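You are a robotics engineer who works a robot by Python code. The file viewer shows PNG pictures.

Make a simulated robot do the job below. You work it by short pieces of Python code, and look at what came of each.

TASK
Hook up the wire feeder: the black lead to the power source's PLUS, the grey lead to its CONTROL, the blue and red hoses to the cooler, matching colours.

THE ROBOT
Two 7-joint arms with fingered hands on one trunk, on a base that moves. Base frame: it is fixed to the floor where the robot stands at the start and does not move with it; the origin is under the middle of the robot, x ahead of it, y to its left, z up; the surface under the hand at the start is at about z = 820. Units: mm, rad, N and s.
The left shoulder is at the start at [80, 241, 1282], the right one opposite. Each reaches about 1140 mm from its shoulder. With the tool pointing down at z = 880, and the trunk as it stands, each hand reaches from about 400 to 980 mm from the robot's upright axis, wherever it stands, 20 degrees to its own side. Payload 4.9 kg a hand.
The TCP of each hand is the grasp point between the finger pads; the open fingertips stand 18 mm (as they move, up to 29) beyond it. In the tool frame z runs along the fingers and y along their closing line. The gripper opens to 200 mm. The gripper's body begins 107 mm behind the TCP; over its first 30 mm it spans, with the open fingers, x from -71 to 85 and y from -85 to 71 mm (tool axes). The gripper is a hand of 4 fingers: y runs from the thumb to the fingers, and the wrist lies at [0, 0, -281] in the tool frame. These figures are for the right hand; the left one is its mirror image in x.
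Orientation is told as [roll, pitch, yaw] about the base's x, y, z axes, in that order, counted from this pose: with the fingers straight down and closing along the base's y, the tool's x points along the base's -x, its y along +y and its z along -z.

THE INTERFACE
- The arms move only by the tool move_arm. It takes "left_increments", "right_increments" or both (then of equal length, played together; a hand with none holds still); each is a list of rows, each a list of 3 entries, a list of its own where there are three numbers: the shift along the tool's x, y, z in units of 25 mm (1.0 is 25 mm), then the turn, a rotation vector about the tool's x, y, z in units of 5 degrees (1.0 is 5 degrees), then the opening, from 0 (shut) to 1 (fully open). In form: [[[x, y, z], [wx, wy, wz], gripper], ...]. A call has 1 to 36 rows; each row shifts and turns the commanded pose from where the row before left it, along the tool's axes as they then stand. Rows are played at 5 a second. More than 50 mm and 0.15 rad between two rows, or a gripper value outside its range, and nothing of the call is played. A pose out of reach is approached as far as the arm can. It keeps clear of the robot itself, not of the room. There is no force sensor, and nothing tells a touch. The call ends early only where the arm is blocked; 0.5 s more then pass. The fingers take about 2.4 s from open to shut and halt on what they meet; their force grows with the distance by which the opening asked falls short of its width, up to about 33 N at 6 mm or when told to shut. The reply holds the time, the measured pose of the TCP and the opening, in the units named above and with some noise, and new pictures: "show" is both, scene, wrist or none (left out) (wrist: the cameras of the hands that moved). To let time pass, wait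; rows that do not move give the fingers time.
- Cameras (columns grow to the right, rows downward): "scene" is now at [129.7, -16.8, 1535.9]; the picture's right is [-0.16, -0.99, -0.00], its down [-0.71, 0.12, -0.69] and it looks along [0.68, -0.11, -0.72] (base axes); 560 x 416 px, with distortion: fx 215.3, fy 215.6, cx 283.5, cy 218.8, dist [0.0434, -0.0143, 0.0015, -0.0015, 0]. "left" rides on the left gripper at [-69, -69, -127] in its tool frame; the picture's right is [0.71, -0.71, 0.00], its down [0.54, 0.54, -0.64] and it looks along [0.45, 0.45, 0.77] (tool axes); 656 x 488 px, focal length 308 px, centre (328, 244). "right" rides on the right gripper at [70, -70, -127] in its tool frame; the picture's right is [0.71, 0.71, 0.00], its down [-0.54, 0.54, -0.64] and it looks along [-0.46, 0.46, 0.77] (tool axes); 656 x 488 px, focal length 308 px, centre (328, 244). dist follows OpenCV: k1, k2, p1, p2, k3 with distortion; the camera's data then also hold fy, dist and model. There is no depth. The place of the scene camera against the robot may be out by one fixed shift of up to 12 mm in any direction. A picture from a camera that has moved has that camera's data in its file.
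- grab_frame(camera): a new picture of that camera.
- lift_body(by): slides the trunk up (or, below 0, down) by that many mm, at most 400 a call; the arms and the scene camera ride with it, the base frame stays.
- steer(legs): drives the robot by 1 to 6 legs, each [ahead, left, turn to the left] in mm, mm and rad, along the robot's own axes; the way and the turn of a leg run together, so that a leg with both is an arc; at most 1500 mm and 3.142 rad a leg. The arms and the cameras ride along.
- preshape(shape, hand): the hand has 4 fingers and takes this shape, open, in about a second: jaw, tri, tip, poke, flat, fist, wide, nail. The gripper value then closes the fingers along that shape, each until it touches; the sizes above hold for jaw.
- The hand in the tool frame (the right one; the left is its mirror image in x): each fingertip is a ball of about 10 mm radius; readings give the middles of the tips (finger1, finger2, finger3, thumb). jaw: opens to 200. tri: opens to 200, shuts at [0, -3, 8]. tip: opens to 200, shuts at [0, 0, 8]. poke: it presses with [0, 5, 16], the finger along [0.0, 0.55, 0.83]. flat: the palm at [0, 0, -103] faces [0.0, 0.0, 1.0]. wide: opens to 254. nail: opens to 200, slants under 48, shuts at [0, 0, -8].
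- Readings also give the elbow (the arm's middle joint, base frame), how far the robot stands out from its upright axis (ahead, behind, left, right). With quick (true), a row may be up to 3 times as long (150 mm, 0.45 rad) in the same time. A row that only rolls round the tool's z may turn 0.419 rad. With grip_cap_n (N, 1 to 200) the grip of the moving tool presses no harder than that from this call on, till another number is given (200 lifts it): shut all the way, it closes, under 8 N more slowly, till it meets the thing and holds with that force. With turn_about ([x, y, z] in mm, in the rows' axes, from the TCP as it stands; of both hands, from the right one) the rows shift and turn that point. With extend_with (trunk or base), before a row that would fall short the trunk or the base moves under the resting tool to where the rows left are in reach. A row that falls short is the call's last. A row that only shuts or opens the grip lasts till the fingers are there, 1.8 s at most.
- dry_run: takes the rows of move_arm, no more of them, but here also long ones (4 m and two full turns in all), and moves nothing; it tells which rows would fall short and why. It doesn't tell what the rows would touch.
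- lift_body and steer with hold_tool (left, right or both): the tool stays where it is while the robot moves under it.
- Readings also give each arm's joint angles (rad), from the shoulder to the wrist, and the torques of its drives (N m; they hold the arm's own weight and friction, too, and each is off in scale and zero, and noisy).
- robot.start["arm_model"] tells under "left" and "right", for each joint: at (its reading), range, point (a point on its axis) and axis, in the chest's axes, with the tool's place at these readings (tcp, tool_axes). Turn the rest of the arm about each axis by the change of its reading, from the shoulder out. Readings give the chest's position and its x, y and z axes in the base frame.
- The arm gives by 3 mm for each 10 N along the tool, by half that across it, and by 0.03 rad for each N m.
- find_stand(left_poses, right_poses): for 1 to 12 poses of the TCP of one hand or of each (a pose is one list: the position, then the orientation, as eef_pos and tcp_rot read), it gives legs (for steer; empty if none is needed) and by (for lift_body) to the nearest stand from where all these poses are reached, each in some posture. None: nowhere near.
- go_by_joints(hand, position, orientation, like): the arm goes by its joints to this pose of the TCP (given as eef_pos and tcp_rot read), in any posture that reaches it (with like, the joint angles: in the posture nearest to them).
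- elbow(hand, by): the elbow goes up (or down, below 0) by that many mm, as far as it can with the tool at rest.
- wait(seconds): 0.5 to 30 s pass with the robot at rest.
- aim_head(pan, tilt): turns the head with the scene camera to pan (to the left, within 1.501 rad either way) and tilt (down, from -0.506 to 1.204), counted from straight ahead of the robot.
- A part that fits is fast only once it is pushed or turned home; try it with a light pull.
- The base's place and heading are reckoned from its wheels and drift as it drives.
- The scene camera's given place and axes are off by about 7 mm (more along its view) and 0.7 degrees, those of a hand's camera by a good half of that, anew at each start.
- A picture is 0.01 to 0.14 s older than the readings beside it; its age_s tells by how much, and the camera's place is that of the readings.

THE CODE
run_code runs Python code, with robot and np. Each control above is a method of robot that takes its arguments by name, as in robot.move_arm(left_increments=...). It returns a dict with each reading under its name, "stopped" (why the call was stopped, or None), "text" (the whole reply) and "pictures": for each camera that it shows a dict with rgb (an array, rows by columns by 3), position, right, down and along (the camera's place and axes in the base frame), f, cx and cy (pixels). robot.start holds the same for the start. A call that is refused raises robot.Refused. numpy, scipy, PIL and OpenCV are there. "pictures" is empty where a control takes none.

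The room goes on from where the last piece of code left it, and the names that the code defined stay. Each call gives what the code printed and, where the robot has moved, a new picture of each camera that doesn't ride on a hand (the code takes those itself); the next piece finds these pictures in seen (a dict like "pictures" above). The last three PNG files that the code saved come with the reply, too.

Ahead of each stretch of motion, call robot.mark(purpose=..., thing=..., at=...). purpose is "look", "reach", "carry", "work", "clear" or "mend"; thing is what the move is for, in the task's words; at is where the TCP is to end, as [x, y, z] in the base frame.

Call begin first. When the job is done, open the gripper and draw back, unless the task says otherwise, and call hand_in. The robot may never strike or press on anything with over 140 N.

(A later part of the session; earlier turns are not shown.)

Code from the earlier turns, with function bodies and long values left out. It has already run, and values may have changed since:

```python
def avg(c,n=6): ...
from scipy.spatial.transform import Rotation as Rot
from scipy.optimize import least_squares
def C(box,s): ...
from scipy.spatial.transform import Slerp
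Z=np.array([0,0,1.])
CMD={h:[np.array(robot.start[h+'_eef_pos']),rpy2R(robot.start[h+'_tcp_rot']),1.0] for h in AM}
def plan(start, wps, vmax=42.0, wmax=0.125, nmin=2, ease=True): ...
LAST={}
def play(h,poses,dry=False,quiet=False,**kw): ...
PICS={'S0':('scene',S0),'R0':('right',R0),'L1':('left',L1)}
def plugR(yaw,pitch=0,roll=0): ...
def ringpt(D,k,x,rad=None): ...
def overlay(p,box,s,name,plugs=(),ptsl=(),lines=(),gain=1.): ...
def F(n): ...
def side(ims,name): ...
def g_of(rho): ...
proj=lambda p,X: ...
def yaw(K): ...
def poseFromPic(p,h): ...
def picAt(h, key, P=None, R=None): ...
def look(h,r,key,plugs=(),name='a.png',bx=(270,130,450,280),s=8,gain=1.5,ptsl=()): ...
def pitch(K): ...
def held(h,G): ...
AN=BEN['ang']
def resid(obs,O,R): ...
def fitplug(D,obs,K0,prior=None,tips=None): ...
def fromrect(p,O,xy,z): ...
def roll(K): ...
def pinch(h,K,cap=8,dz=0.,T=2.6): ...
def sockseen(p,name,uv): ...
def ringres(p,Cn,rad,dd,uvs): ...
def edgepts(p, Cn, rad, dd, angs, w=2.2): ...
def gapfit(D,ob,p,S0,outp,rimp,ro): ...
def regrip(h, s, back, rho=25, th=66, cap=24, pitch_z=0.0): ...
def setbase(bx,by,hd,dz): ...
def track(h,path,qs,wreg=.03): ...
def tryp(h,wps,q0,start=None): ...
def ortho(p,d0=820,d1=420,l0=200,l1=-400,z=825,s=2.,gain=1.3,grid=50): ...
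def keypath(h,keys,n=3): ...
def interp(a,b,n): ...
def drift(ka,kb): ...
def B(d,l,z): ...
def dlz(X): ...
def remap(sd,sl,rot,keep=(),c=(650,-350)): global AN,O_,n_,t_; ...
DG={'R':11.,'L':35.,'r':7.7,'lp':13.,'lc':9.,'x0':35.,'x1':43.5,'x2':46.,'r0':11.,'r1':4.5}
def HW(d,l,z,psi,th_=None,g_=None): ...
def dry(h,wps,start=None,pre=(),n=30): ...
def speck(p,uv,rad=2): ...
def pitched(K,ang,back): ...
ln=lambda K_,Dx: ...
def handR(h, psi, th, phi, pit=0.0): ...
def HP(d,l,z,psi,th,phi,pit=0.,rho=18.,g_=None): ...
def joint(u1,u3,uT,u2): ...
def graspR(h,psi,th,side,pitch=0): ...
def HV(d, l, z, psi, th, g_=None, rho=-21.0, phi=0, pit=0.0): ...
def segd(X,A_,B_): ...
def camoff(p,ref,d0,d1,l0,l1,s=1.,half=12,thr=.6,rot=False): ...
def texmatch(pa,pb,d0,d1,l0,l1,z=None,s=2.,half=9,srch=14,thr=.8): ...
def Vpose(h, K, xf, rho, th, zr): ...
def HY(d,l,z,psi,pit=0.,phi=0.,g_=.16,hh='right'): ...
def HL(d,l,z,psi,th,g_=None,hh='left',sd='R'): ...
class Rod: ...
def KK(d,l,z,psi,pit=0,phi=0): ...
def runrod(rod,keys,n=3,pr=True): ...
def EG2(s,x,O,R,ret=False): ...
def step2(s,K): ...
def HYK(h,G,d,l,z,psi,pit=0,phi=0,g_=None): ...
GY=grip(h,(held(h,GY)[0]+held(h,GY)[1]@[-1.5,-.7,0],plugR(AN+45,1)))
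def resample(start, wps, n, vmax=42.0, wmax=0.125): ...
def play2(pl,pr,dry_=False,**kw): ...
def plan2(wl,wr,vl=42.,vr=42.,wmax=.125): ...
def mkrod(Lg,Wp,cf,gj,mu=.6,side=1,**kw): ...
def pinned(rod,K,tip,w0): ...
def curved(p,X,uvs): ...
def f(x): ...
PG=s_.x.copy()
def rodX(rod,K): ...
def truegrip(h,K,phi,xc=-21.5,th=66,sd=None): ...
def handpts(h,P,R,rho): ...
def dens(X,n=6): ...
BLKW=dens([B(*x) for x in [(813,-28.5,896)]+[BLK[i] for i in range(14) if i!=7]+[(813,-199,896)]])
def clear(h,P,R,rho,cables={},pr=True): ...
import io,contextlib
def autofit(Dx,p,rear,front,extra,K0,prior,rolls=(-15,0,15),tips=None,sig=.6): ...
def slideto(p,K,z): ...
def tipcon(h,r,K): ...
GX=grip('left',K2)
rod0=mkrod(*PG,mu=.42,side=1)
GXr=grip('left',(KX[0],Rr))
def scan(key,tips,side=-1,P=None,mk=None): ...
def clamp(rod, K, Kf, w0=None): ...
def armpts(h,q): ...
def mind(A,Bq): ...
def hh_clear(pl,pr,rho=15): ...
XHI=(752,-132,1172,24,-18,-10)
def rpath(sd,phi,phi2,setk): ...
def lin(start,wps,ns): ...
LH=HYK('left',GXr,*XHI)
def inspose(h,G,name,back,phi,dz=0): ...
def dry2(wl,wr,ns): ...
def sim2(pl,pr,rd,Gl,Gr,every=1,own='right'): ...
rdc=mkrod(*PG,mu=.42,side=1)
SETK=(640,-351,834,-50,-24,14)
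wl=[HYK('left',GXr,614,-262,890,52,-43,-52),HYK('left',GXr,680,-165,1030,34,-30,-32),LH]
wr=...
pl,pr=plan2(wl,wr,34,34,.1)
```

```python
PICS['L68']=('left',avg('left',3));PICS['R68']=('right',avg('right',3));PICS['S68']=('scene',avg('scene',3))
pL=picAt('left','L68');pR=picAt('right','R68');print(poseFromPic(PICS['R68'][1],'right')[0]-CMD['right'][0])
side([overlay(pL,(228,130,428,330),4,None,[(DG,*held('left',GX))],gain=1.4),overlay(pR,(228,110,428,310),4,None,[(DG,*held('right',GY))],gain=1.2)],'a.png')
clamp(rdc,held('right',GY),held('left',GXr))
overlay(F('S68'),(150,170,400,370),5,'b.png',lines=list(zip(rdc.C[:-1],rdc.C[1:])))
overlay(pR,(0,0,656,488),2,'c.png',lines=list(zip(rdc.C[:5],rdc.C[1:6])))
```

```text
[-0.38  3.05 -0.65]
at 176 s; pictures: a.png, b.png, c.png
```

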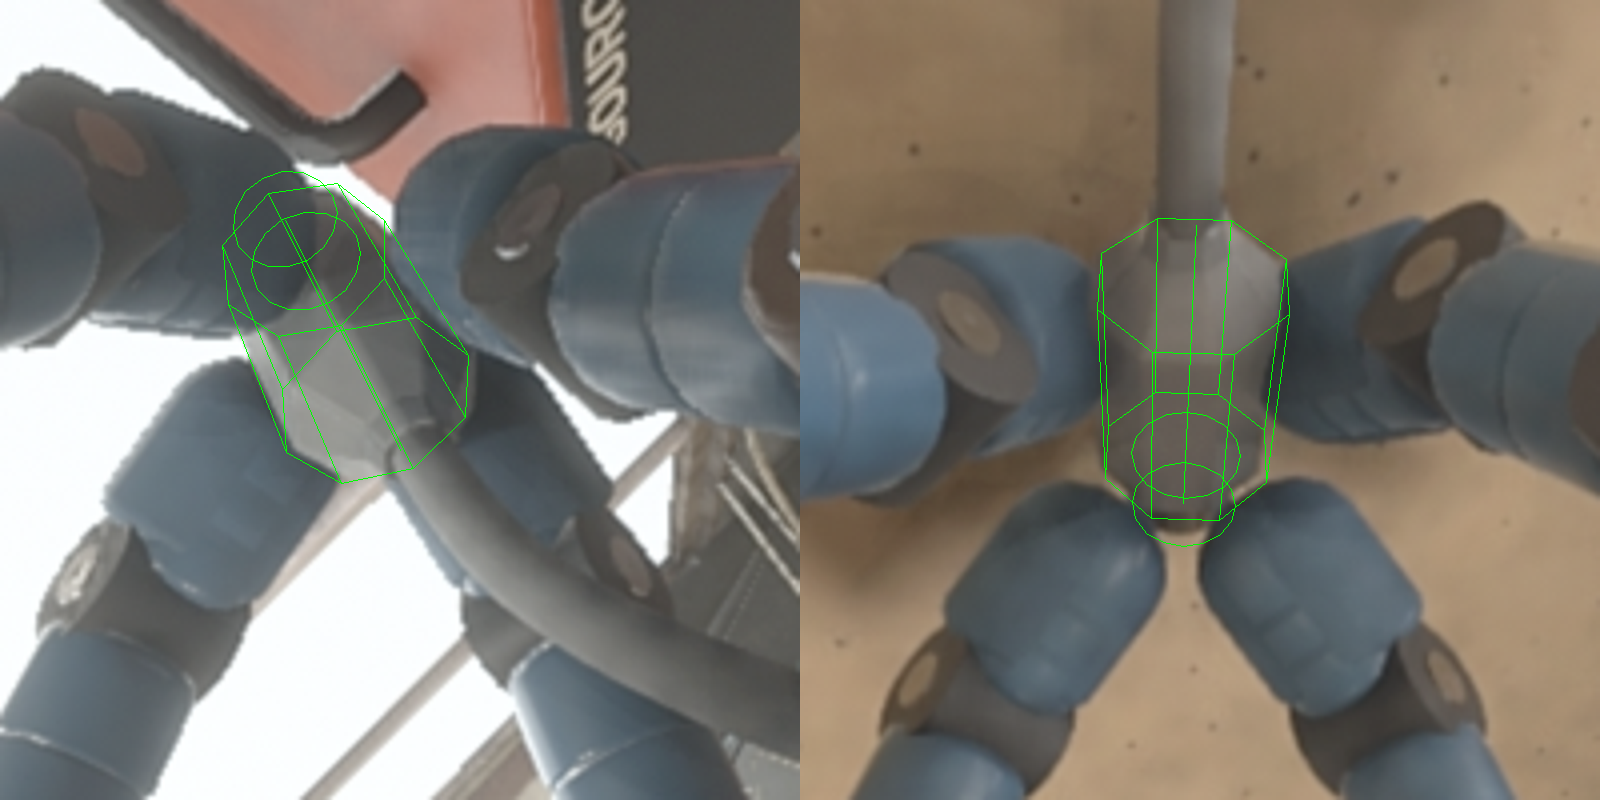

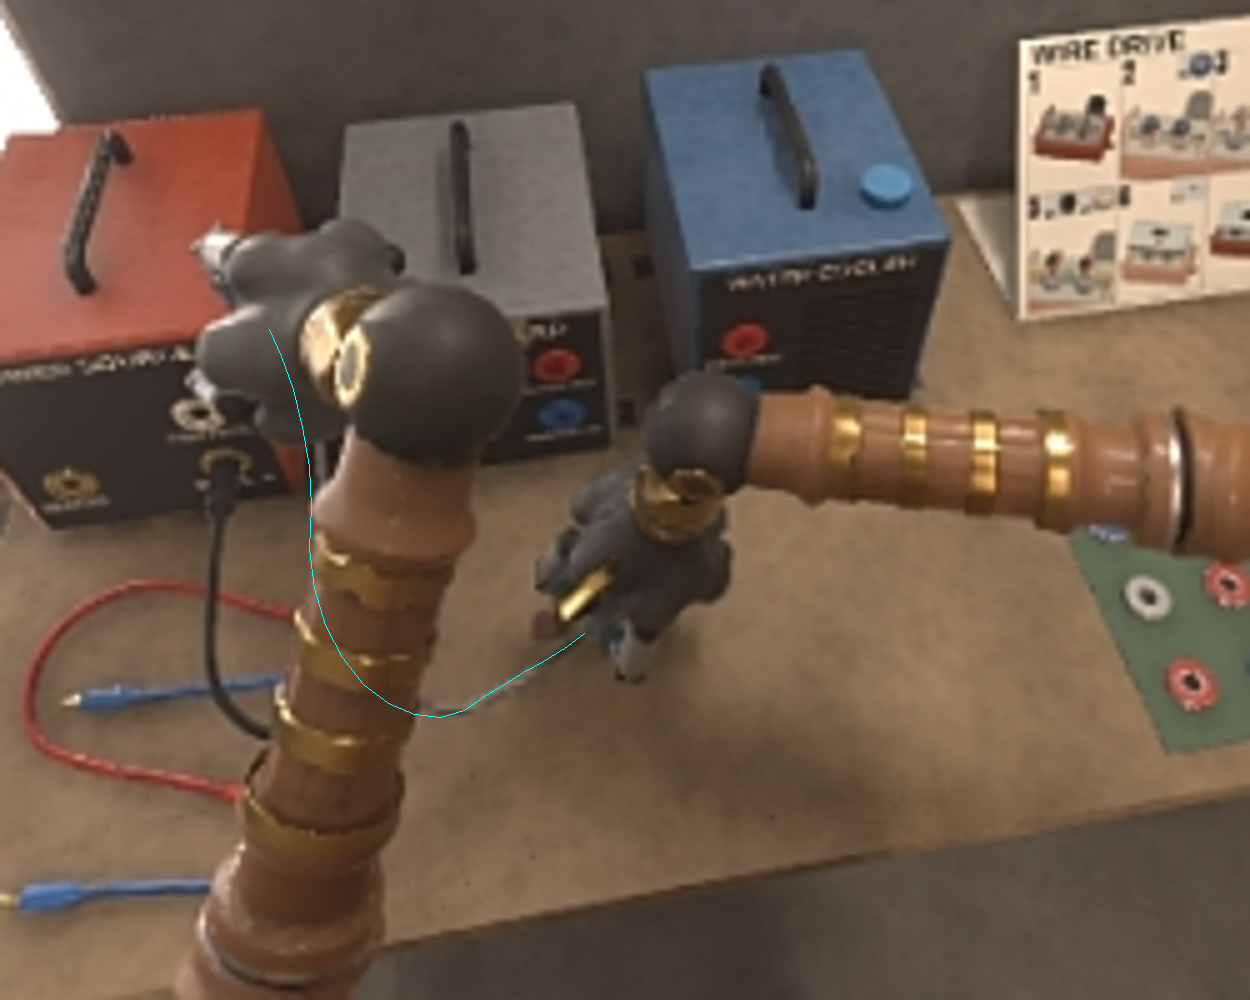

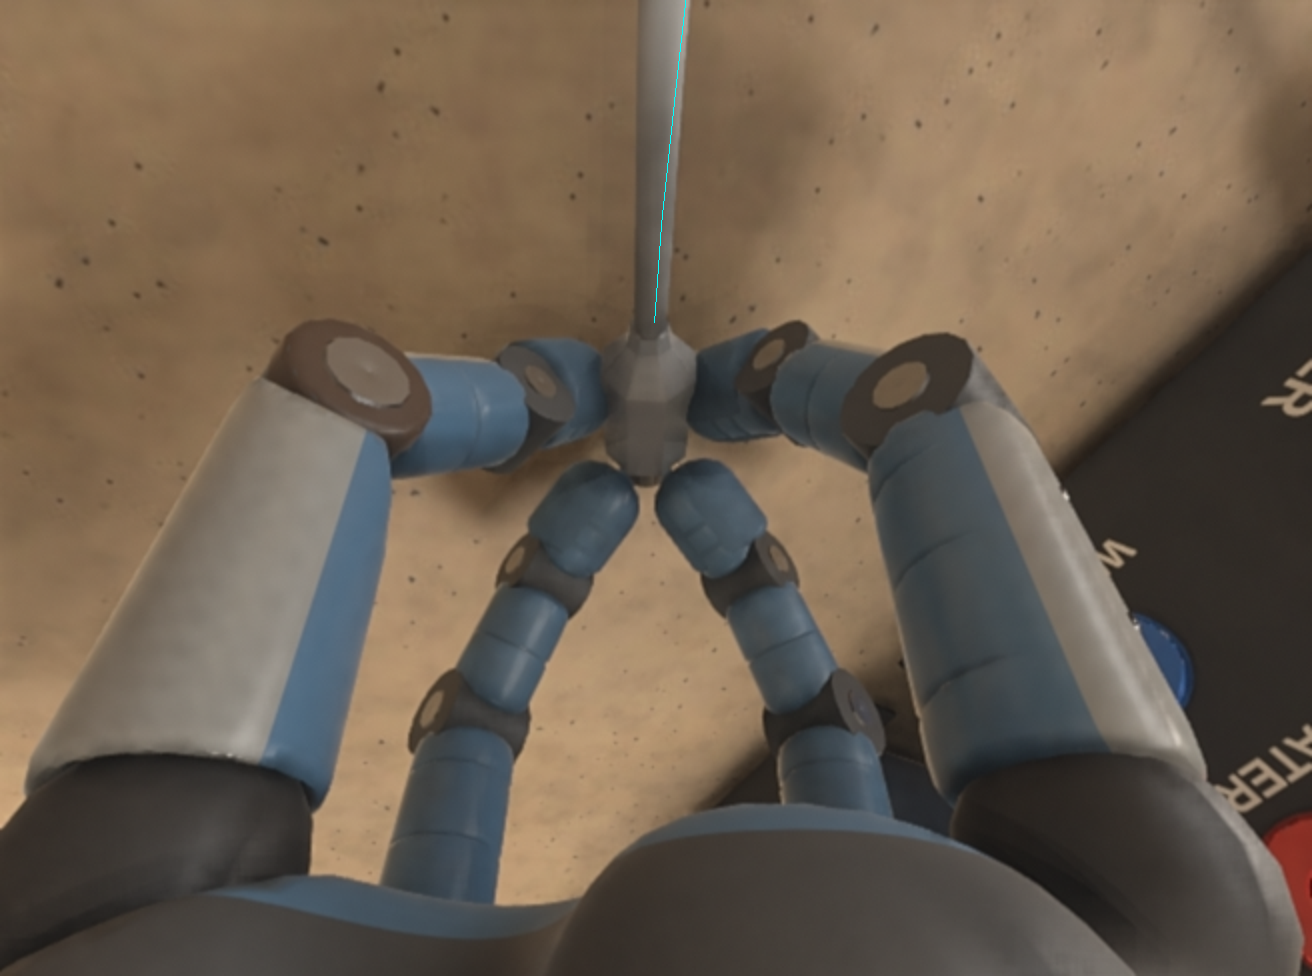

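```python
SETK=(640,-353,834.5,-50,-24,12);w0=HYK('right',GY,*SETK)
Kset=KK(*SETK);tipY=Kset[0]+Kset[1][:,0]*10
rdH=scan(XHI,[tuple(dlz(tipY)[:2].round())])[0];KYe=rodX(rdH,KK(*XHI));Cg=dens(rdH.X[:21],3)
clear('right',w0[0],w0[1],26,{'grey':Cg})
for phi in (10,20,30):
    Pt,Rt=truegrip('right',KYe,phi,xc=-22,th=66,sd='R');print(phi,'rot from release %.0f'%np.degrees(Rot.from_matrix(w0[1].T@Rt).magnitude()),end=' ');clear('right',Pt,Rt,25,{'grey':Cg[:-6]})
phi=20;Pt,Rt=truegrip('right',KYe,phi,xc=-22,th=66,sd='R');Rk=plugR(yaw(KYe),pitch(KYe),phi)
g26=g_of(26);fw=plugR(yaw(KYe))[:,0]
mid=Slerp([0,1],Rot.from_matrix(np.array([w0[1],Rt])))
wps=[(w0[0]+Z*28+fw*12,mid(.05).as_matrix(),g26),(w0[0]+Z*62+fw*14,mid(.5).as_matrix(),g26),(Pt+Rk@[-28,0,36],Rt,g26)]
ps=plan((w0[0]+Z*2,w0[1],g26),wps,vmax=30,wmax=.14)
for x in ps: print(dlz(x[0]).round(),end=' ');clear('right',x[0],x[1],26,{'grey':Cg,'plug':dens(rdH.X[20:],3)})
```

```text
(np.float64(646.0), np.float64(-360.0)) Y [ 641. -354.  837.] head -49 pitch -48 roll 57 N 0.14 Fh 0.03 ratio 0.24 apex [ 533. -208. 1058.] black 108 [ 0.02 -0.09 -0.01]
{'bench': 0.5, 'box': 104.8, 'grey': 13.4, 'black': 87.7}
10 rot from release 90 {'bench': 11.9, 'box': 124.3, 'grey': 9.2, 'black': 57.1}
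20 rot from release 82 {'bench': 9.8, 'box': 131.9, 'grey': 8.3, 'black': 60.5}
30 rot from release 75 {'bench': 8.2, 'box': 141.1, 'grey': 7.5, 'black': 65.5}
[ 640. -358.  861.] {'bench': 14.1, 'box': 101.0, 'grey': 11.6, 'plug': 9.9, 'black': 93.5}
[ 644. -363.  881.] {'bench': 34.6, 'box': 96.2, 'grey': 12.5, 'plug': 12.5, 'black': 101.5}
[ 645. -363.  893.] {'bench': 48.5, 'box': 96.1, 'grey': 13.2, 'plug': 14.5, 'black': 104.5}
[ 645. -364.  901.] {'bench': 57.8, 'box': 97.5, 'grey': 13.0, 'plug': 16.3, 'black': 107.5}
[ 645. -364.  906.] {'bench': 63.0, 'box': 100.3, 'grey': 12.0, 'plug': 17.2, 'black': 110.6}
[ 645. -364.  909.] {'bench': 66.2, 'box': 104.3, 'grey': 10.6, 'plug': 16.8, 'black': 113.7}
[ 645. -364.  910.] {'bench': 67.1, 'box': 109.7, 'grey': 8.3, 'plug': 14.5, 'black': 116.5}
[ 643. -363.  910.] {'bench': 65.6, 'box': 117.7, 'grey': 5.8, 'plug': 12.1, 'black': 117.3}
[ 640. -362.  910.] {'bench': 63.2, 'box': 128.2, 'grey': 4.2, 'plug': 10.8, 'black': 109.9}
[ 635. -360.  909.] {'bench': 60.4, 'box': 129.3, 'grey': 5.0, 'plug': 11.4, 'black': 102.3}
[ 630. -357.  907.] {'bench': 57.1, 'box': 131.5, 'grey': 8.4, 'plug': 13.8, 'black': 94.6}
[ 626. -356.  905.] {'bench': 54.2, 'box': 134.6, 'grey': 12.2, 'plug': 16.7, 'black': 90.0}
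[ 624. -355.  904.] {'bench': 52.7, 'box': 136.5, 'grey': 14.2, 'plug': 18.2, 'black': 88.4}
at 176 s; pictures: none, as the robot has not moved
```

```python
robot.mark(purpose='carry',thing='grey lead',at=[float(x) for x in w0[0]])
ps1=plan(CMD['right'],[w0],vmax=9,wmax=.05)
r=play('right',ps1+[w0],quiet=True)
robot.mark(purpose='clear',thing='grey lead',at=[float(x) for x in wps[0][0]])
r=play('right',[(w0[0]+Z*.5,w0[1],g_of(22)),(w0[0]+Z*1,w0[1],g26),(w0[0]+Z*2,w0[1],g26),(w0[0]+Z*2,w0[1],g26)]+plan((w0[0]+Z*2,w0[1],g26),wps[:1],vmax=16))
```

```text
right t 180.2 stopped None pos [ 707.9 -206.3  877. ] err [ 2.06 -0.22  0.92] rot err deg [0.11 0.05 0.21] w 52.6
  q [0.778, 0.984, -1.913, 1.873, 0.908, -1.241, 1.288] elbow [618.6, -668.6, 1223.8] chest z 1478.9
  tips [[37.1, -0.4, 8.1], [-0.3, 36.7, 8.1], [-36.2, 0.9, 8.8], [0.6, -35.3, 8.2]]
at 180 s; pictures: scene
```

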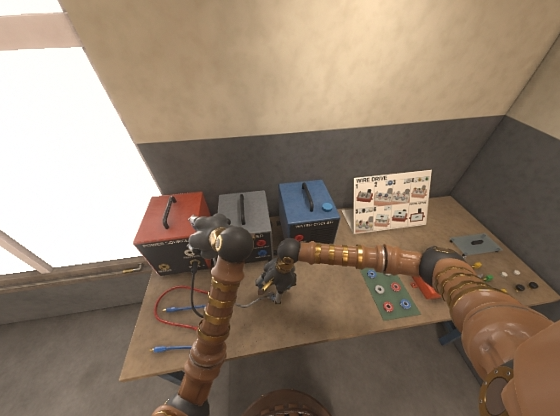

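```python
PICS['R69']=('right',avg('right',3));PICS['S69']=('scene',avg('scene',3));pR=picAt('right','R69');print(poseFromPic(PICS['R69'][1],'right')[0]-CMD['right'][0])
overlay(pR,(0,0,656,488),2,'a.png',[(DG,*KYe)],lines=list(zip(rdH.X[14:20],rdH.X[15:21])))
overlay(F('S69'),(150,170,400,370),5,'b.png',lines=list(zip(rdH.X[:-1],rdH.X[1:])))
```

```text
[0.08 1.51 2.8 ]
at 181 s; pictures: a.png, b.png
```

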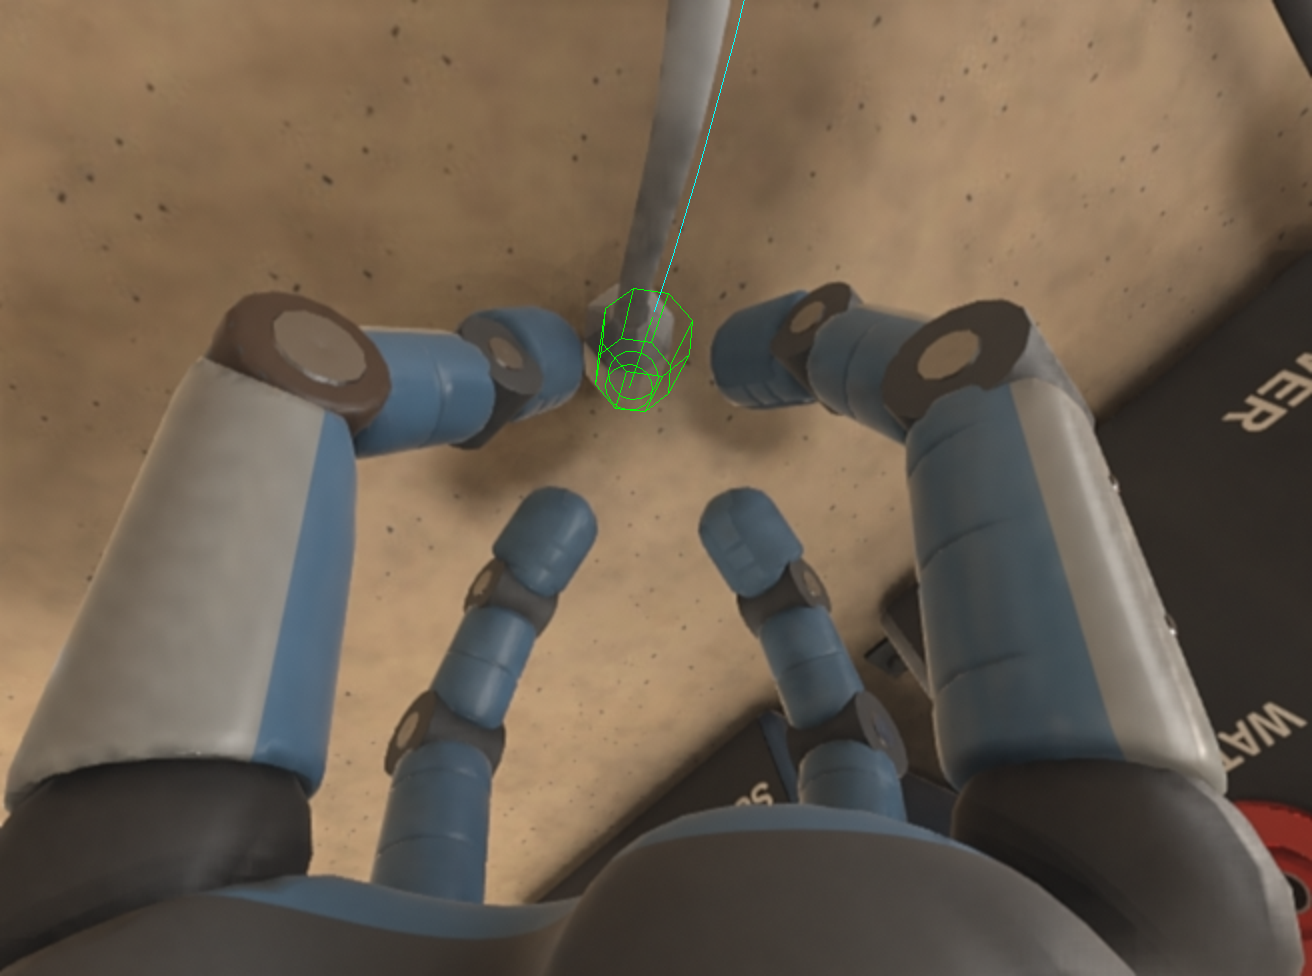

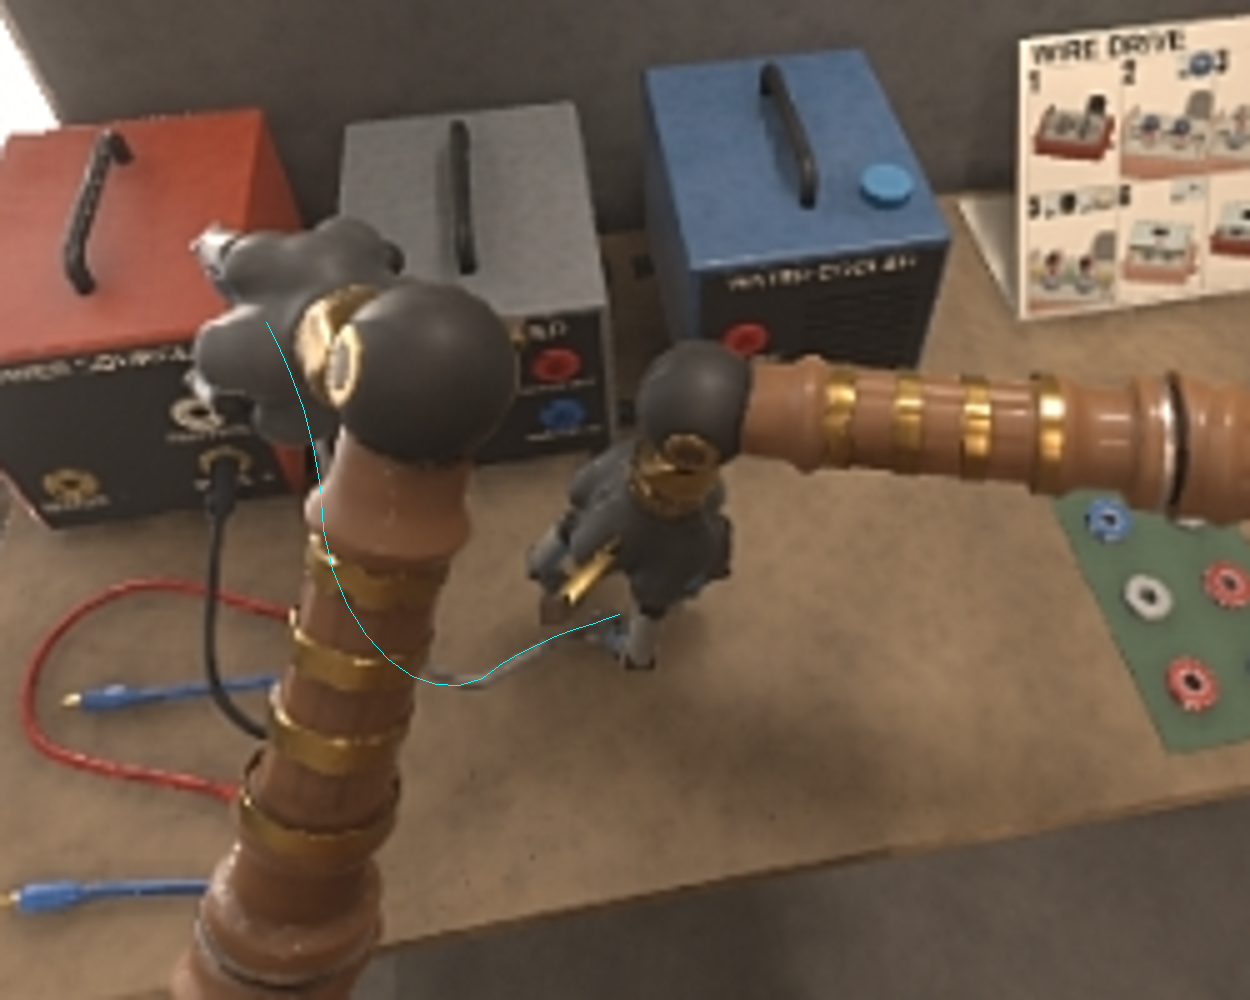

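```python
sh=-plugR(yaw(KYe))[:,1]*3
wps2=[(wps[1][0]+Z*5+sh+fw*3,wps[1][1],g26),(wps[2][0]+sh,wps[2][1],g26)]
robot.mark(purpose='reach',thing='grey lead',at=[float(x) for x in Pt])
ps=plan(CMD['right'],wps2,vmax=30,wmax=.14);play('right',ps,dry=True);r=play('right',ps)
```

```text
12 ['every row is in reach']
right t 183.4 stopped None pos [ 683.9 -203.5  905.4] err [1.36 1.99 1.3 ] rot err deg [-0.2  -0.08 -0.11] w 52.6
  q [0.356, 1.321, -2.149, 1.986, 0.791, -1.422, 0.682] elbow [717.9, -531.8, 1348.5] chest z 1479.7
  tips [[37.1, -0.4, 8.1], [-0.3, 36.7, 8.1], [-36.2, 0.9, 8.8], [0.6, -35.3, 8.2]]
at 183 s; pictures: scene
```

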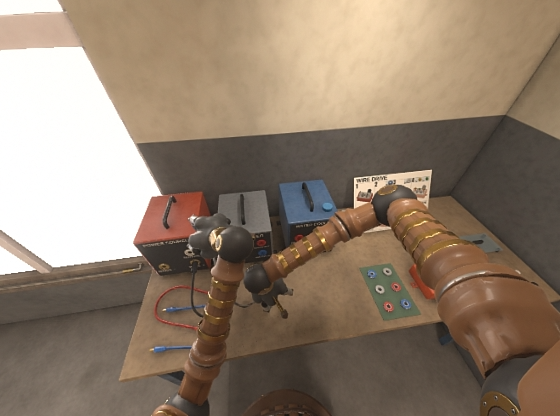

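```python
PICS['R70']=('right',avg('right',3));pR2=picAt('right','R70');print(poseFromPic(PICS['R70'][1],'right')[0]-CMD['right'][0])
overlay(pR2,(0,0,656,488),2,'a.png',[(DG,*KYe)],lines=list(zip(rdH.X[14:20],rdH.X[15:21])))
u=proj(pR2,KYe[0]-KYe[1][:,0]*20).round().astype(int);bx=(u[0]-50,u[1]-50,u[0]+50,u[1]+50);bx0=(275,125,365,215);print(bx)
side([overlay(pR2,bx,9,None,gain=1.5),overlay(pR,bx0,10,None,gain=1.5)],'b.png')
```

```text
[1.83 0.72 2.18]
(np.int64(307), np.int64(138), np.int64(407), np.int64(238))
at 183 s; pictures: a.png, b.png
```

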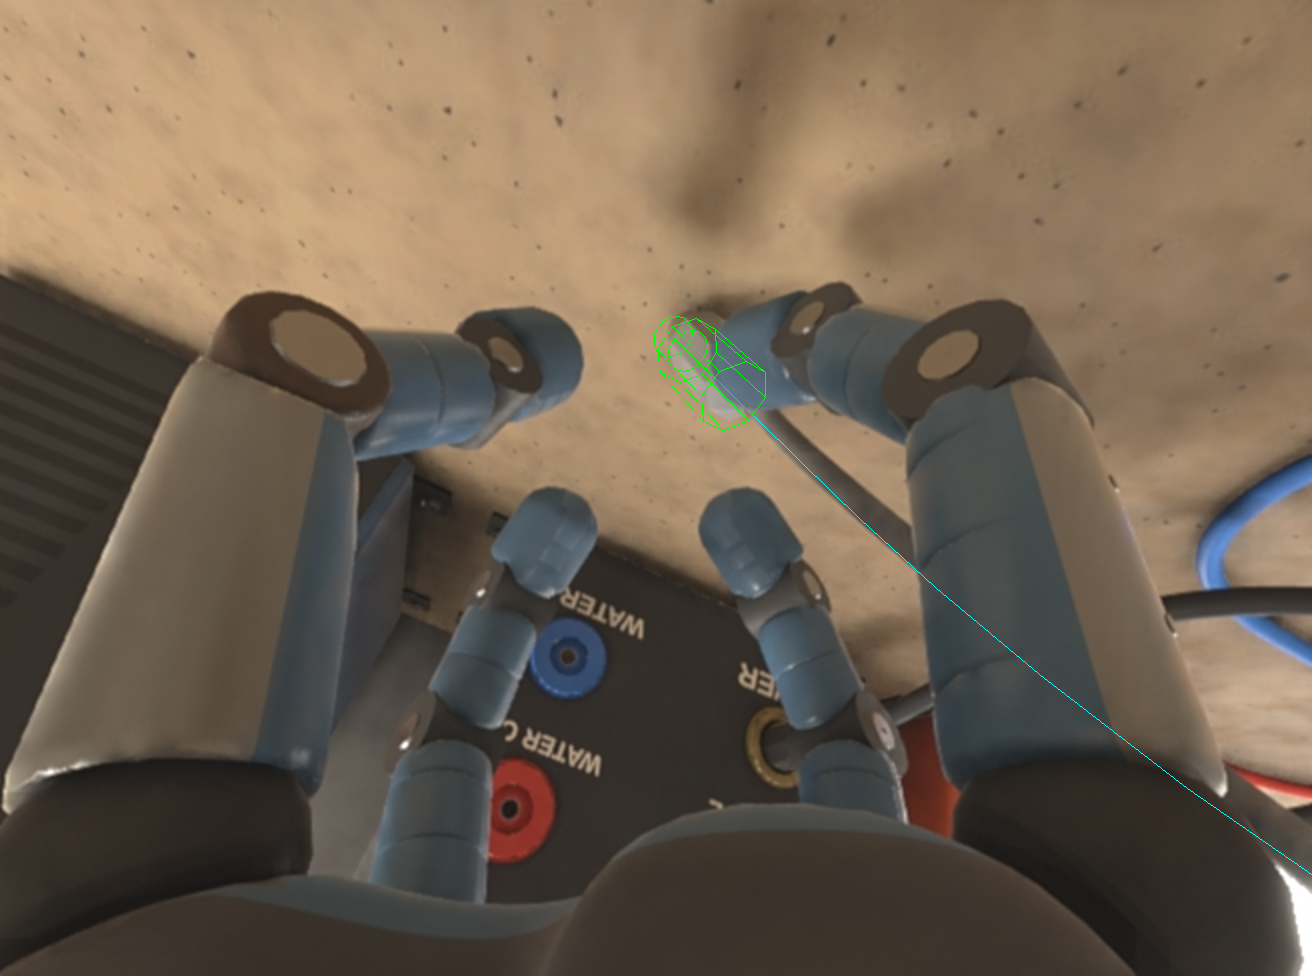

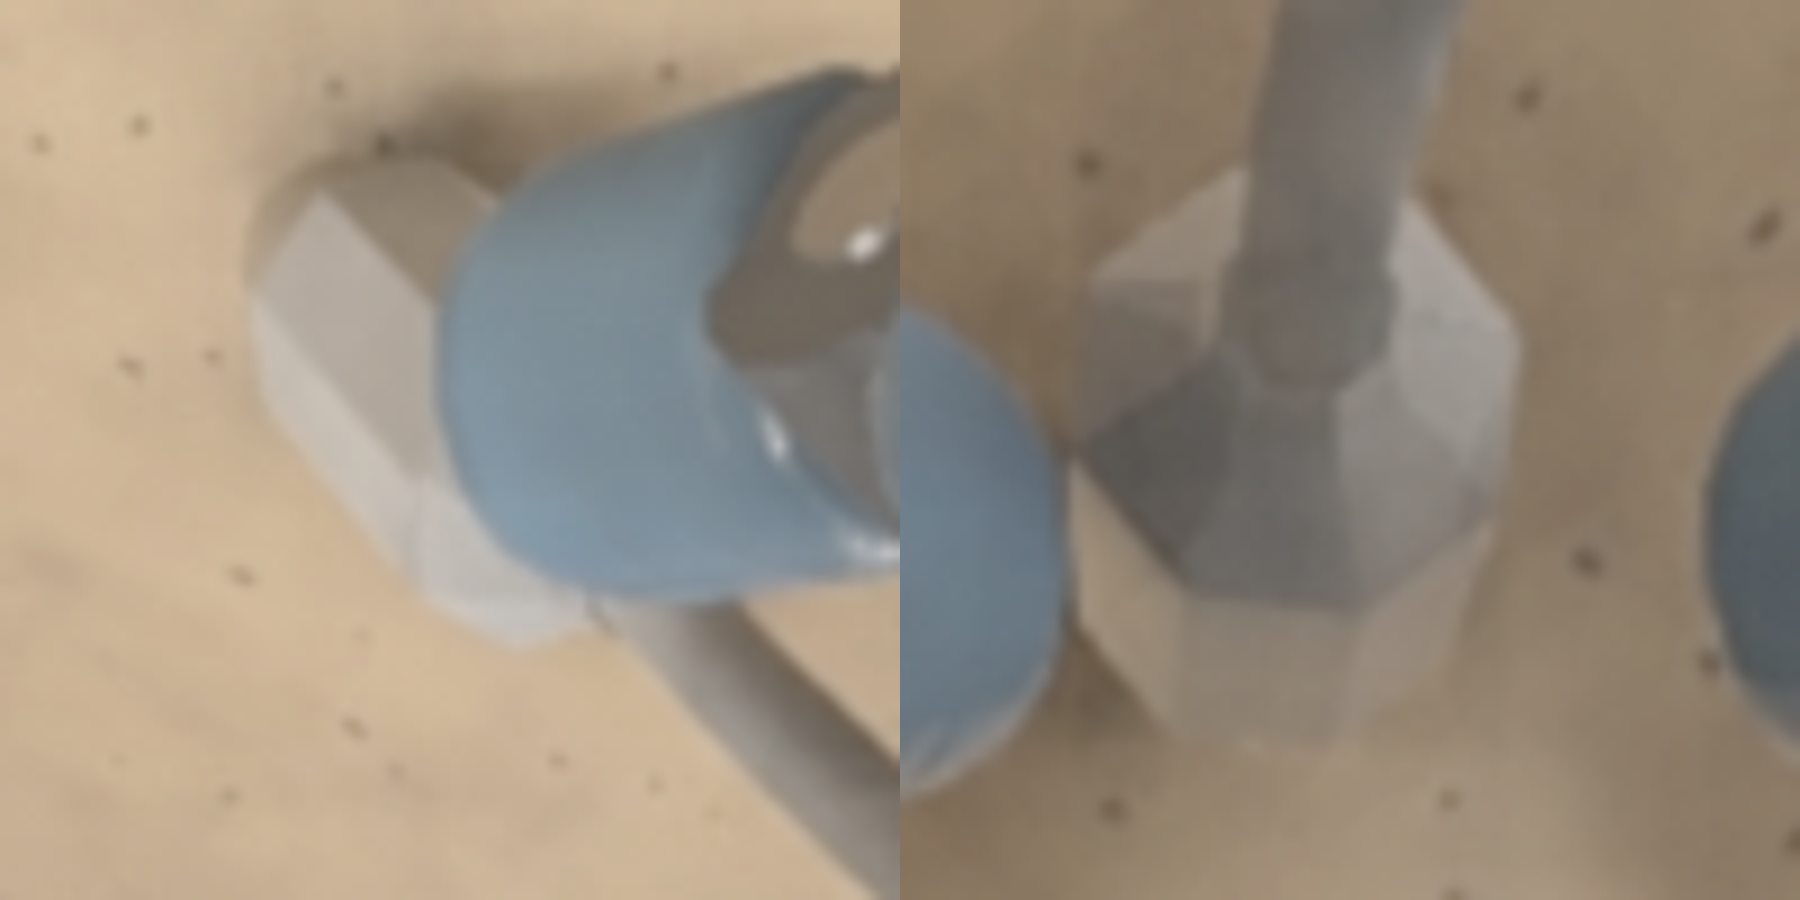

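```python
def mfit(Dx,views,K0,prior=(8,8,8,12,12,12),rolls=(-20,-10,0,10,20),extra=(),sig=.6,pr=True):
    # views: (picture, rear corners, front corners)
    best=None
    for ro in rolls:
        K1=(K0[0],K0[1]@Rot.from_euler('x',ro,degrees=True).as_matrix());Kx=K1
        for it in range(4):
            ob=list(extra)
            for p_,rear,front in views:
                vw=(p_['position']-Kx[0])/np.linalg.norm(p_['position']-Kx[0]);nrm=np.array([Kx[1]@(ringpt(Dx,k,0)/Dx['R']) for k in range(8)])@vw;ax=Kx[1][:,0]@vw
                Us=[np.array([proj(p_,Kx[0]+Kx[1]@ringpt(Dx,k,x)) for k in range(8)]) for x in (-Dx['L'],0)];hid=[(nrm-ax*.8<-.3)*30,(nrm<-.45)*(ax<0)*30]
                off=np.zeros(2)
                for _ in range(4):
                    ks=[[(np.linalg.norm(U+off-uv,axis=1)+hd).argmin() for uv in pts] for U,pts,hd in zip(Us,(rear,front),hid)]
                    off=np.mean([np.array(uv)-U[k] for U,pts,kk in zip(Us,(rear,front),ks) for uv,k in zip(pts,kk)],0)
                for pts,kk,x in zip((rear,front),ks,(-Dx['L'],0)): ob+=[(p_,ringpt(Dx,k,x),uv,sig) for uv,k in zip(pts,kk)]
            with contextlib.redirect_stdout(io.StringIO()): Kx=fitplug(Dx,ob,K1,prior=prior)
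        e=np.sqrt((resid(ob,*Kx)**2).mean())
        if best is None or e<best[0]: best=(e,ob,K1)
    Kx=fitplug(Dx,best[1],best[2],prior=prior);print('  at',dlz(Kx[0]).round(1),'head %.1f pitch %.1f roll %.1f'%(yaw(Kx)-AN,pitch(Kx),roll(Kx)));LAST['ob']=best[1];return Kx
c1=C(bx0,10);c2=C(bx,9)
v1=(pR,[c1(*u) for u in [(190,282),(340,170),(620,335),(590,530),(462,605),(288,595),(175,450)]],[c1(*u) for u in [(275,740),(435,748),(180,625)]])
v2=(pR2,[c2(*u) for u in [(420,480),(428,598),(518,648)]],[c2(*u) for u in [(322,193),(255,292),(440,160),(268,410)]])
KY2=mfit(DG,[v1,v2],(KYe[0]+sh,KYe[1]))
print('lowest pin z',KY2[0][2]+KY2[1][2,0]*12-7.7*np.cos(np.radians(pitch(KY2))))
side([overlay(pR2,bx,9,None,[(DG,*KY2)],gain=1.5),overlay(pR,bx0,10,None,[(DG,*KY2)],gain=1.5)],'b.png')
```

```text
fit d [-2.47 -2.48 -3.05  1.52  7.12 -1.49] sd [0.32 0.17 0.21 0.48 0.34 0.33] res [-0.7 -3.4 -1.3 -3.   1.8 -2.1  3.3 -4.5  0.5  1.6 -1.4 -0.8 -1.9 -1.1  1.9 -2.4  0.7 -0.4  1.8 -3.3 -5.2  0.8 -4.6  1.1 -3.7  2.  -2.2 -1.1 -3.4 -0.2 -2.4 -0.5 -3.2
 -1.6] yaw,pitch -27.3 -52.9
  at [ 636.5 -351.8  836.1] head -40.5 pitch -52.9 roll 64.9
lowest pin z 821.9269886853506
at 183 s; pictures: b.png
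```

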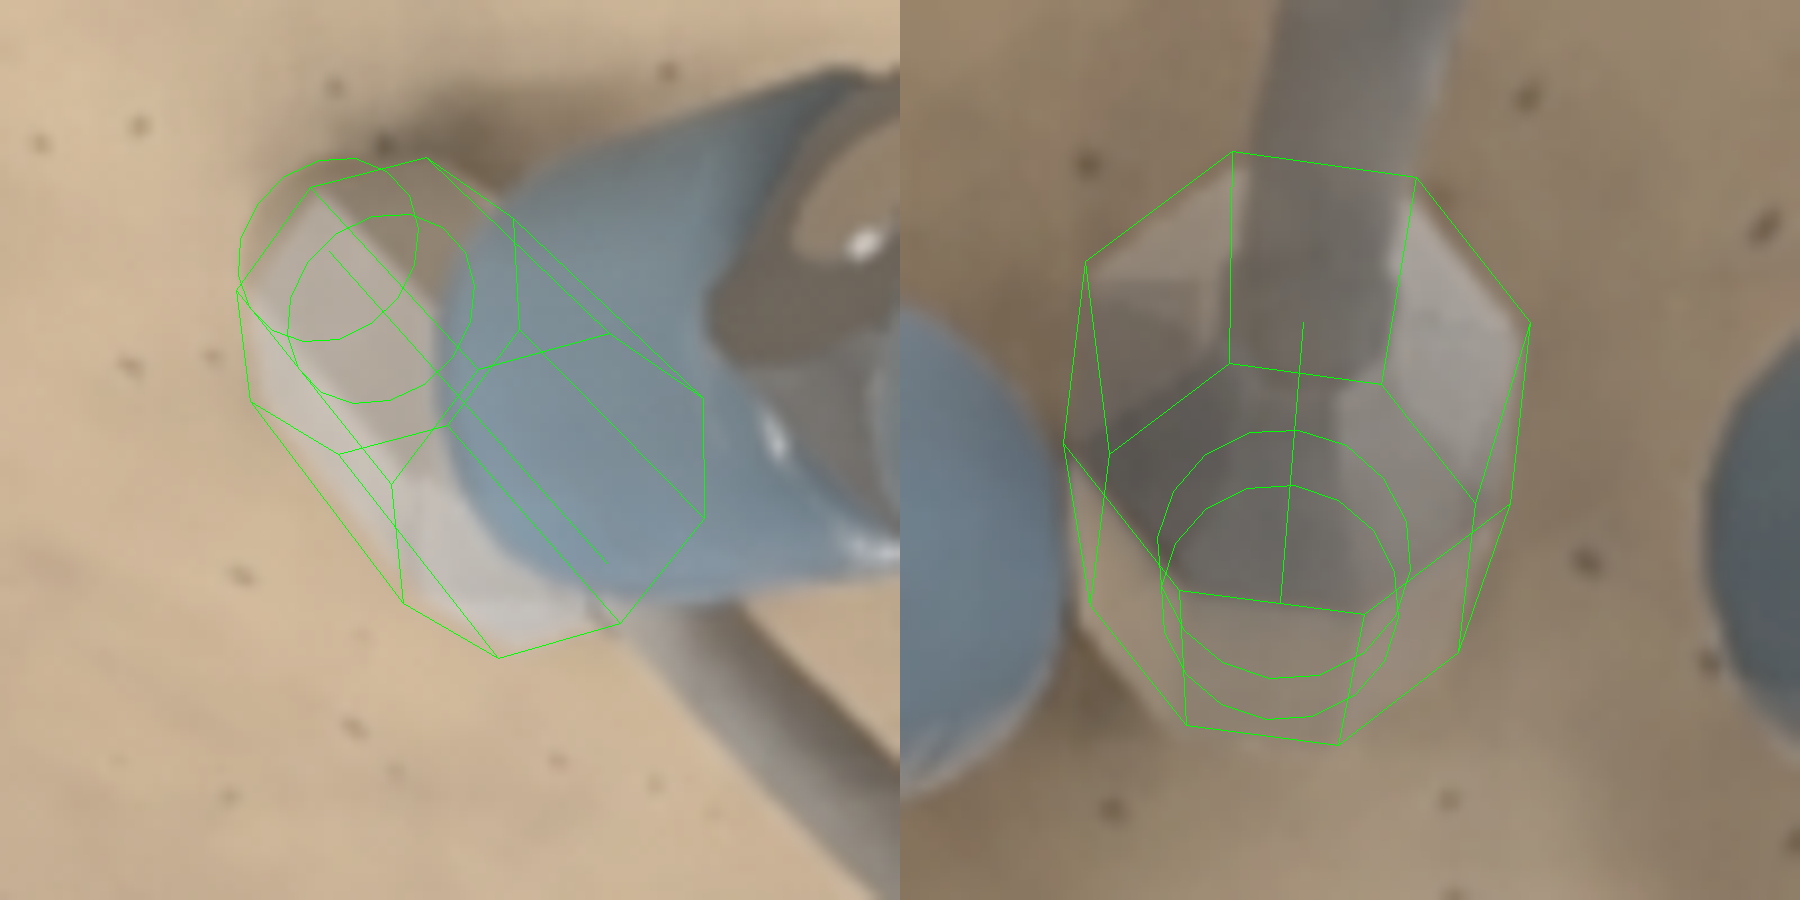

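```python
def fitfloat(Dx,ob,K0,pf,prior=(8,8,8,12,12,12),sd=2.,zc=None):
    # as fitplug, the cameras in pf may shift a little
    def mk(x):
        R=K0[1]@Rot.from_rotvec(np.radians(x[3:6])).as_matrix();O=K0[0]+K0[1]@x[:3];ps_={id(q):dict(q,position=q['position']+x[6+3*i:9+3*i]) for i,q in enumerate(pf)}
        return O,R,[(ps_.get(id(o[0]),o[0]),)+tuple(o[1:]) for o in ob]
    def f(x):
        O,R,o2=mk(x);e=[resid(o2,O,R),x[:6]/np.array(prior),x[6:]/sd]
        if zc is not None: e.append([(O[2]+R[2,0]*Dx['lp']-Dx['r']*np.hypot(R[0,0],R[1,0])-zc[0])/zc[1]])
        return np.concatenate(e)
    s_=least_squares(f,np.zeros(6+3*len(pf)));O,R,o2=mk(s_.x);K=(O,R);sdv=np.sqrt(np.diag(np.linalg.inv(s_.jac.T@s_.jac)))
    print('x',s_.x.round(1),'sd',sdv.round(1),'res',resid(o2,O,R).round(1));print('  at',dlz(O).round(1),'head %.1f pitch %.1f roll %.1f'%(yaw(K)-AN,pitch(K),roll(K)));return K
KY3=fitfloat(DG,LAST['ob'],KY2,[pR],zc=(819.5,1.5))
overlay(pR2,bx,9,'b.png',[(DG,*KY3)],gain=1.5)
print(camoff(pR2,F('R39'),800,430,-170,-580))
```

```text
x [ 3.5 -0.  -2.9  0.2 -1.5  0.7 -0.4  3.5  1.3] sd [1.1 0.3 0.7 0.5 0.4 0.4 0.8 0.5 1.2] res [ 0.4 -0.7 -1.   0.7  0.1  0.7  1.7 -3.1 -0.2  2.1 -1.1 -0.3 -0.8  0.3  1.  -0.4 -1.   1.5  1.4 -0.8 -0.1  0.6  0.1  0.2  0.2  0.7  0.5 -0.4 -0.4  0.1 -0.3  0.1 -0.4
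 -1.7]
  at [ 639.1 -350.5  832.6] head -42.2 pitch -51.7 roll 63.7
69 camera offset d,l,z [1.26 1.87 0.48] rot [-0.07 -0.03  0.12] sd [0.31 0.4  0.34] rms 0.72
[1.26 1.87 0.48]
at 183 s; pictures: b.png
```

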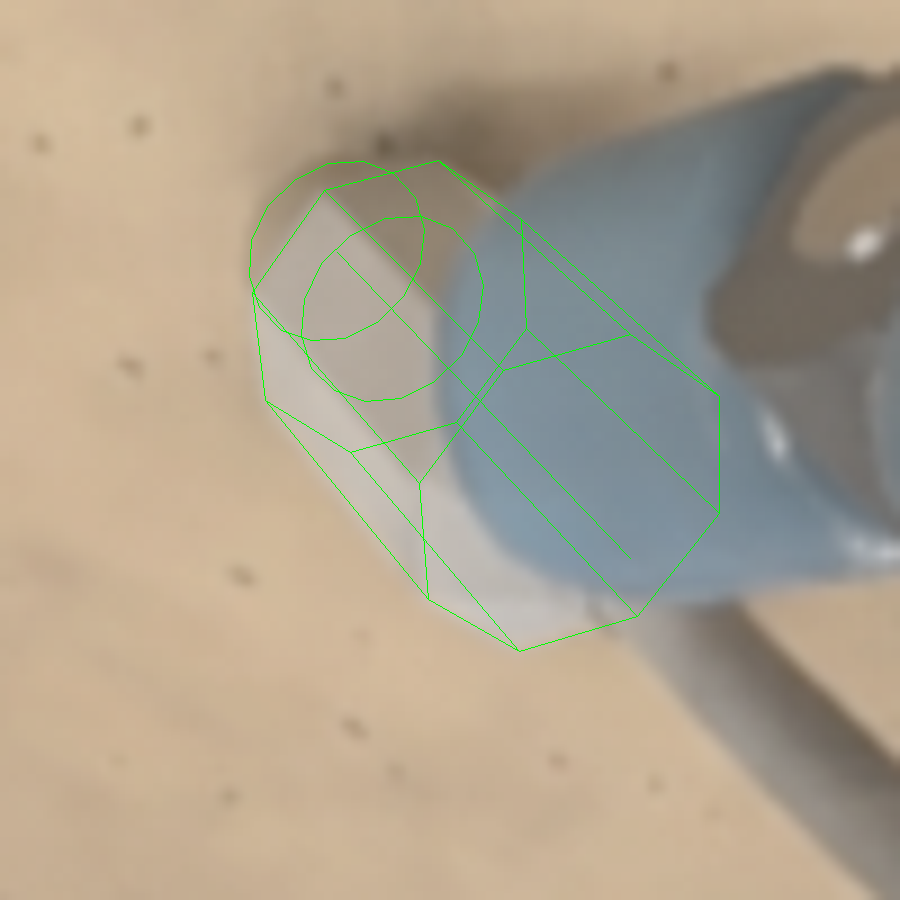

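```python
h='right';KY4=slideto(pR2,KY3,833.6);phi=20
Pt,Rt=truegrip(h,KY4,phi,xc=-21.5,th=67,sd='R');Rk=plugR(yaw(KY4),pitch(KY4),phi);g25=g_of(25)
ps=plan(CMD[h],[(Pt+Rk@[-20,0,14],Rt,g25),(Pt+Rk@[-7,0,2],Rt,g25),(Pt,Rt,g25)],vmax=11,wmax=.05)
pb=np.array([KY4[0]+KY4[1][:,0]*x for x in np.linspace(-33,0,8)]);cb=np.array([KY4[0]+KY4[1][:,0]*x for x in np.linspace(-140,-40,15)])
for x in ps: o=clear(h,x[0],x[1],25,{'cab':cb,'plug':pb},False);print({k:round(v-(7 if k=='plug' else 0)) for k,v in o.items()})
robot.mark(purpose='reach',thing='grey lead',at=[float(x) for x in Pt]);r=play(h,ps)
```

```text
{'bench': 51, 'box': 139, 'cab': 12, 'plug': 17, 'black': 89}
{'bench': 47, 'box': 138, 'cab': 11, 'plug': 15, 'black': 85}
{'bench': 39, 'box': 136, 'cab': 11, 'plug': 12, 'black': 78}
{'bench': 30, 'box': 135, 'cab': 13, 'plug': 10, 'black': 71}
{'bench': 19, 'box': 134, 'cab': 16, 'plug': 11, 'black': 65}
{'bench': 12, 'box': 132, 'cab': 15, 'plug': 12, 'black': 63}
{'bench': 8, 'box': 131, 'cab': 13, 'plug': 13, 'black': 63}
right t 185.1 stopped None pos [ 684.  -188.8  858.4] err [0.5  0.45 0.34] rot err deg [-0.09  0.06 -0.12] w 50.9
  q [0.34, 1.278, -2.196, 1.894, 0.75, -1.286, 0.565] elbow [710.7, -529.4, 1326.7] chest z 1479.7
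  tips [[36.6, -0.5, 7.5], [0.2, 34.6, 7.8], [-35.7, -0.5, 7.7], [0.2, -34.7, 7.7]]
at 185 s; pictures: scene
```

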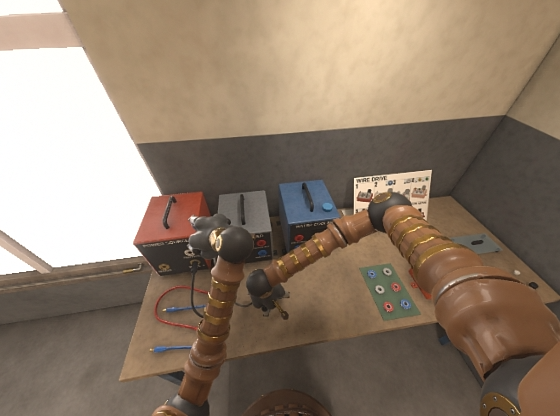

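```python
bx=(268,160,388,280);pR3=look(h,r,'R71',[(DG,*KY4)],bx=bx,s=8)
```

```text
cam-derived err [-0.5  -0.32  1.45]
at 187 s; pictures: a.png
```

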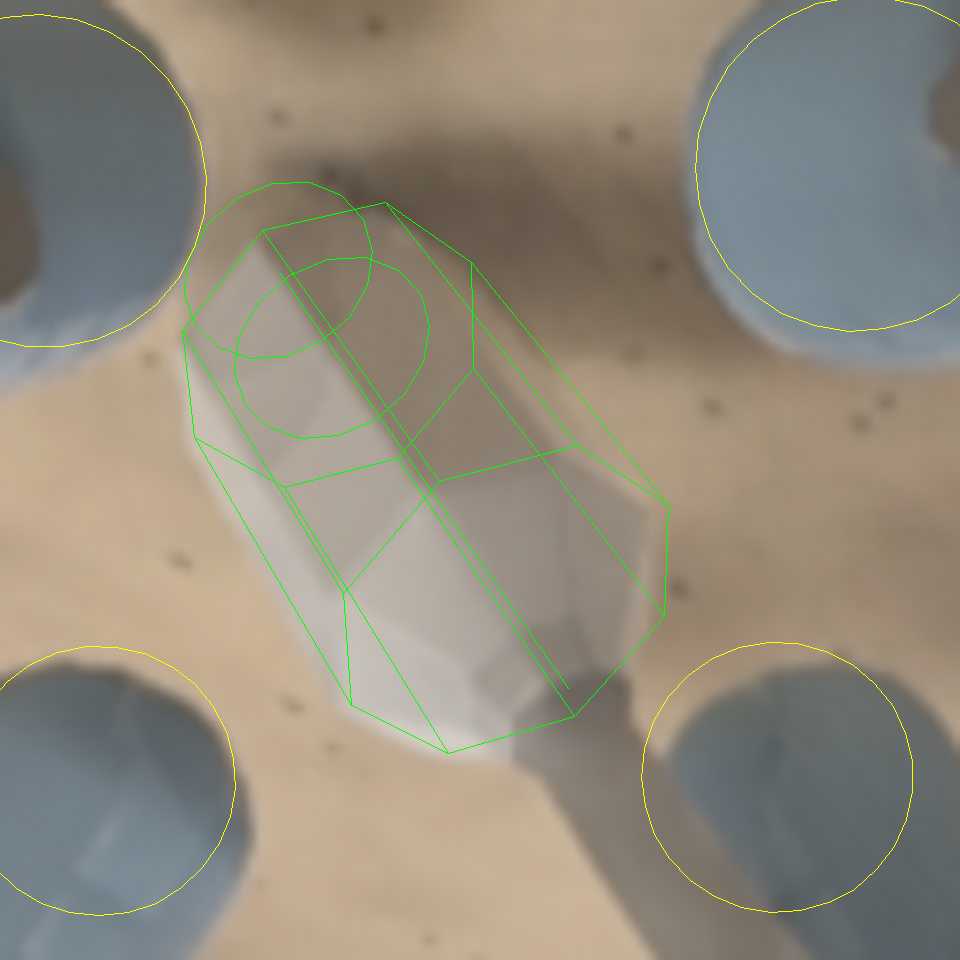

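```python
r=play(h,[(Pt,Rt,0.)]*2,grip_cap_n=16)
```

```text
right t 192.6 stopped None pos [ 683.7 -188.8  857.5] err [ 0.2   0.45 -0.56] rot err deg [-0.09  0.06 -0.12] w 18.4
  q [0.34, 1.279, -2.196, 1.895, 0.75, -1.286, 0.567] elbow [708.8, -525.8, 1329.2] chest z 1479.7
  tips [[18.1, -0.3, 6.9], [-0.2, 18.1, 8.7], [-18.0, -0.3, 7.7], [-0.1, -18.2, 8.0]]
at 193 s; pictures: scene
```

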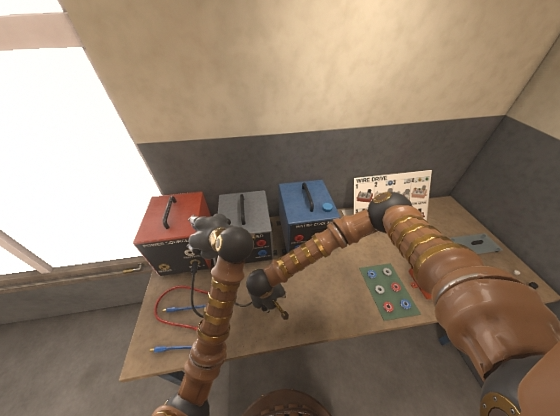

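```python
bx=(275,160,385,280);pR4=look(h,r,'R72',[(DG,*KY4)],bx=bx,s=9,name='b.png');overlay(pR4,bx,9,'a.png',gain=1.5);tipcon(h,r,KY4)
```

```text
cam-derived err [-0.49 -0.4   1.55]
  tips x [-27.4 -25.8 -16.7 -16.4] radial [17.1 17.6 17.4 17.5]
at 195 s; pictures: b.png, a.png
```

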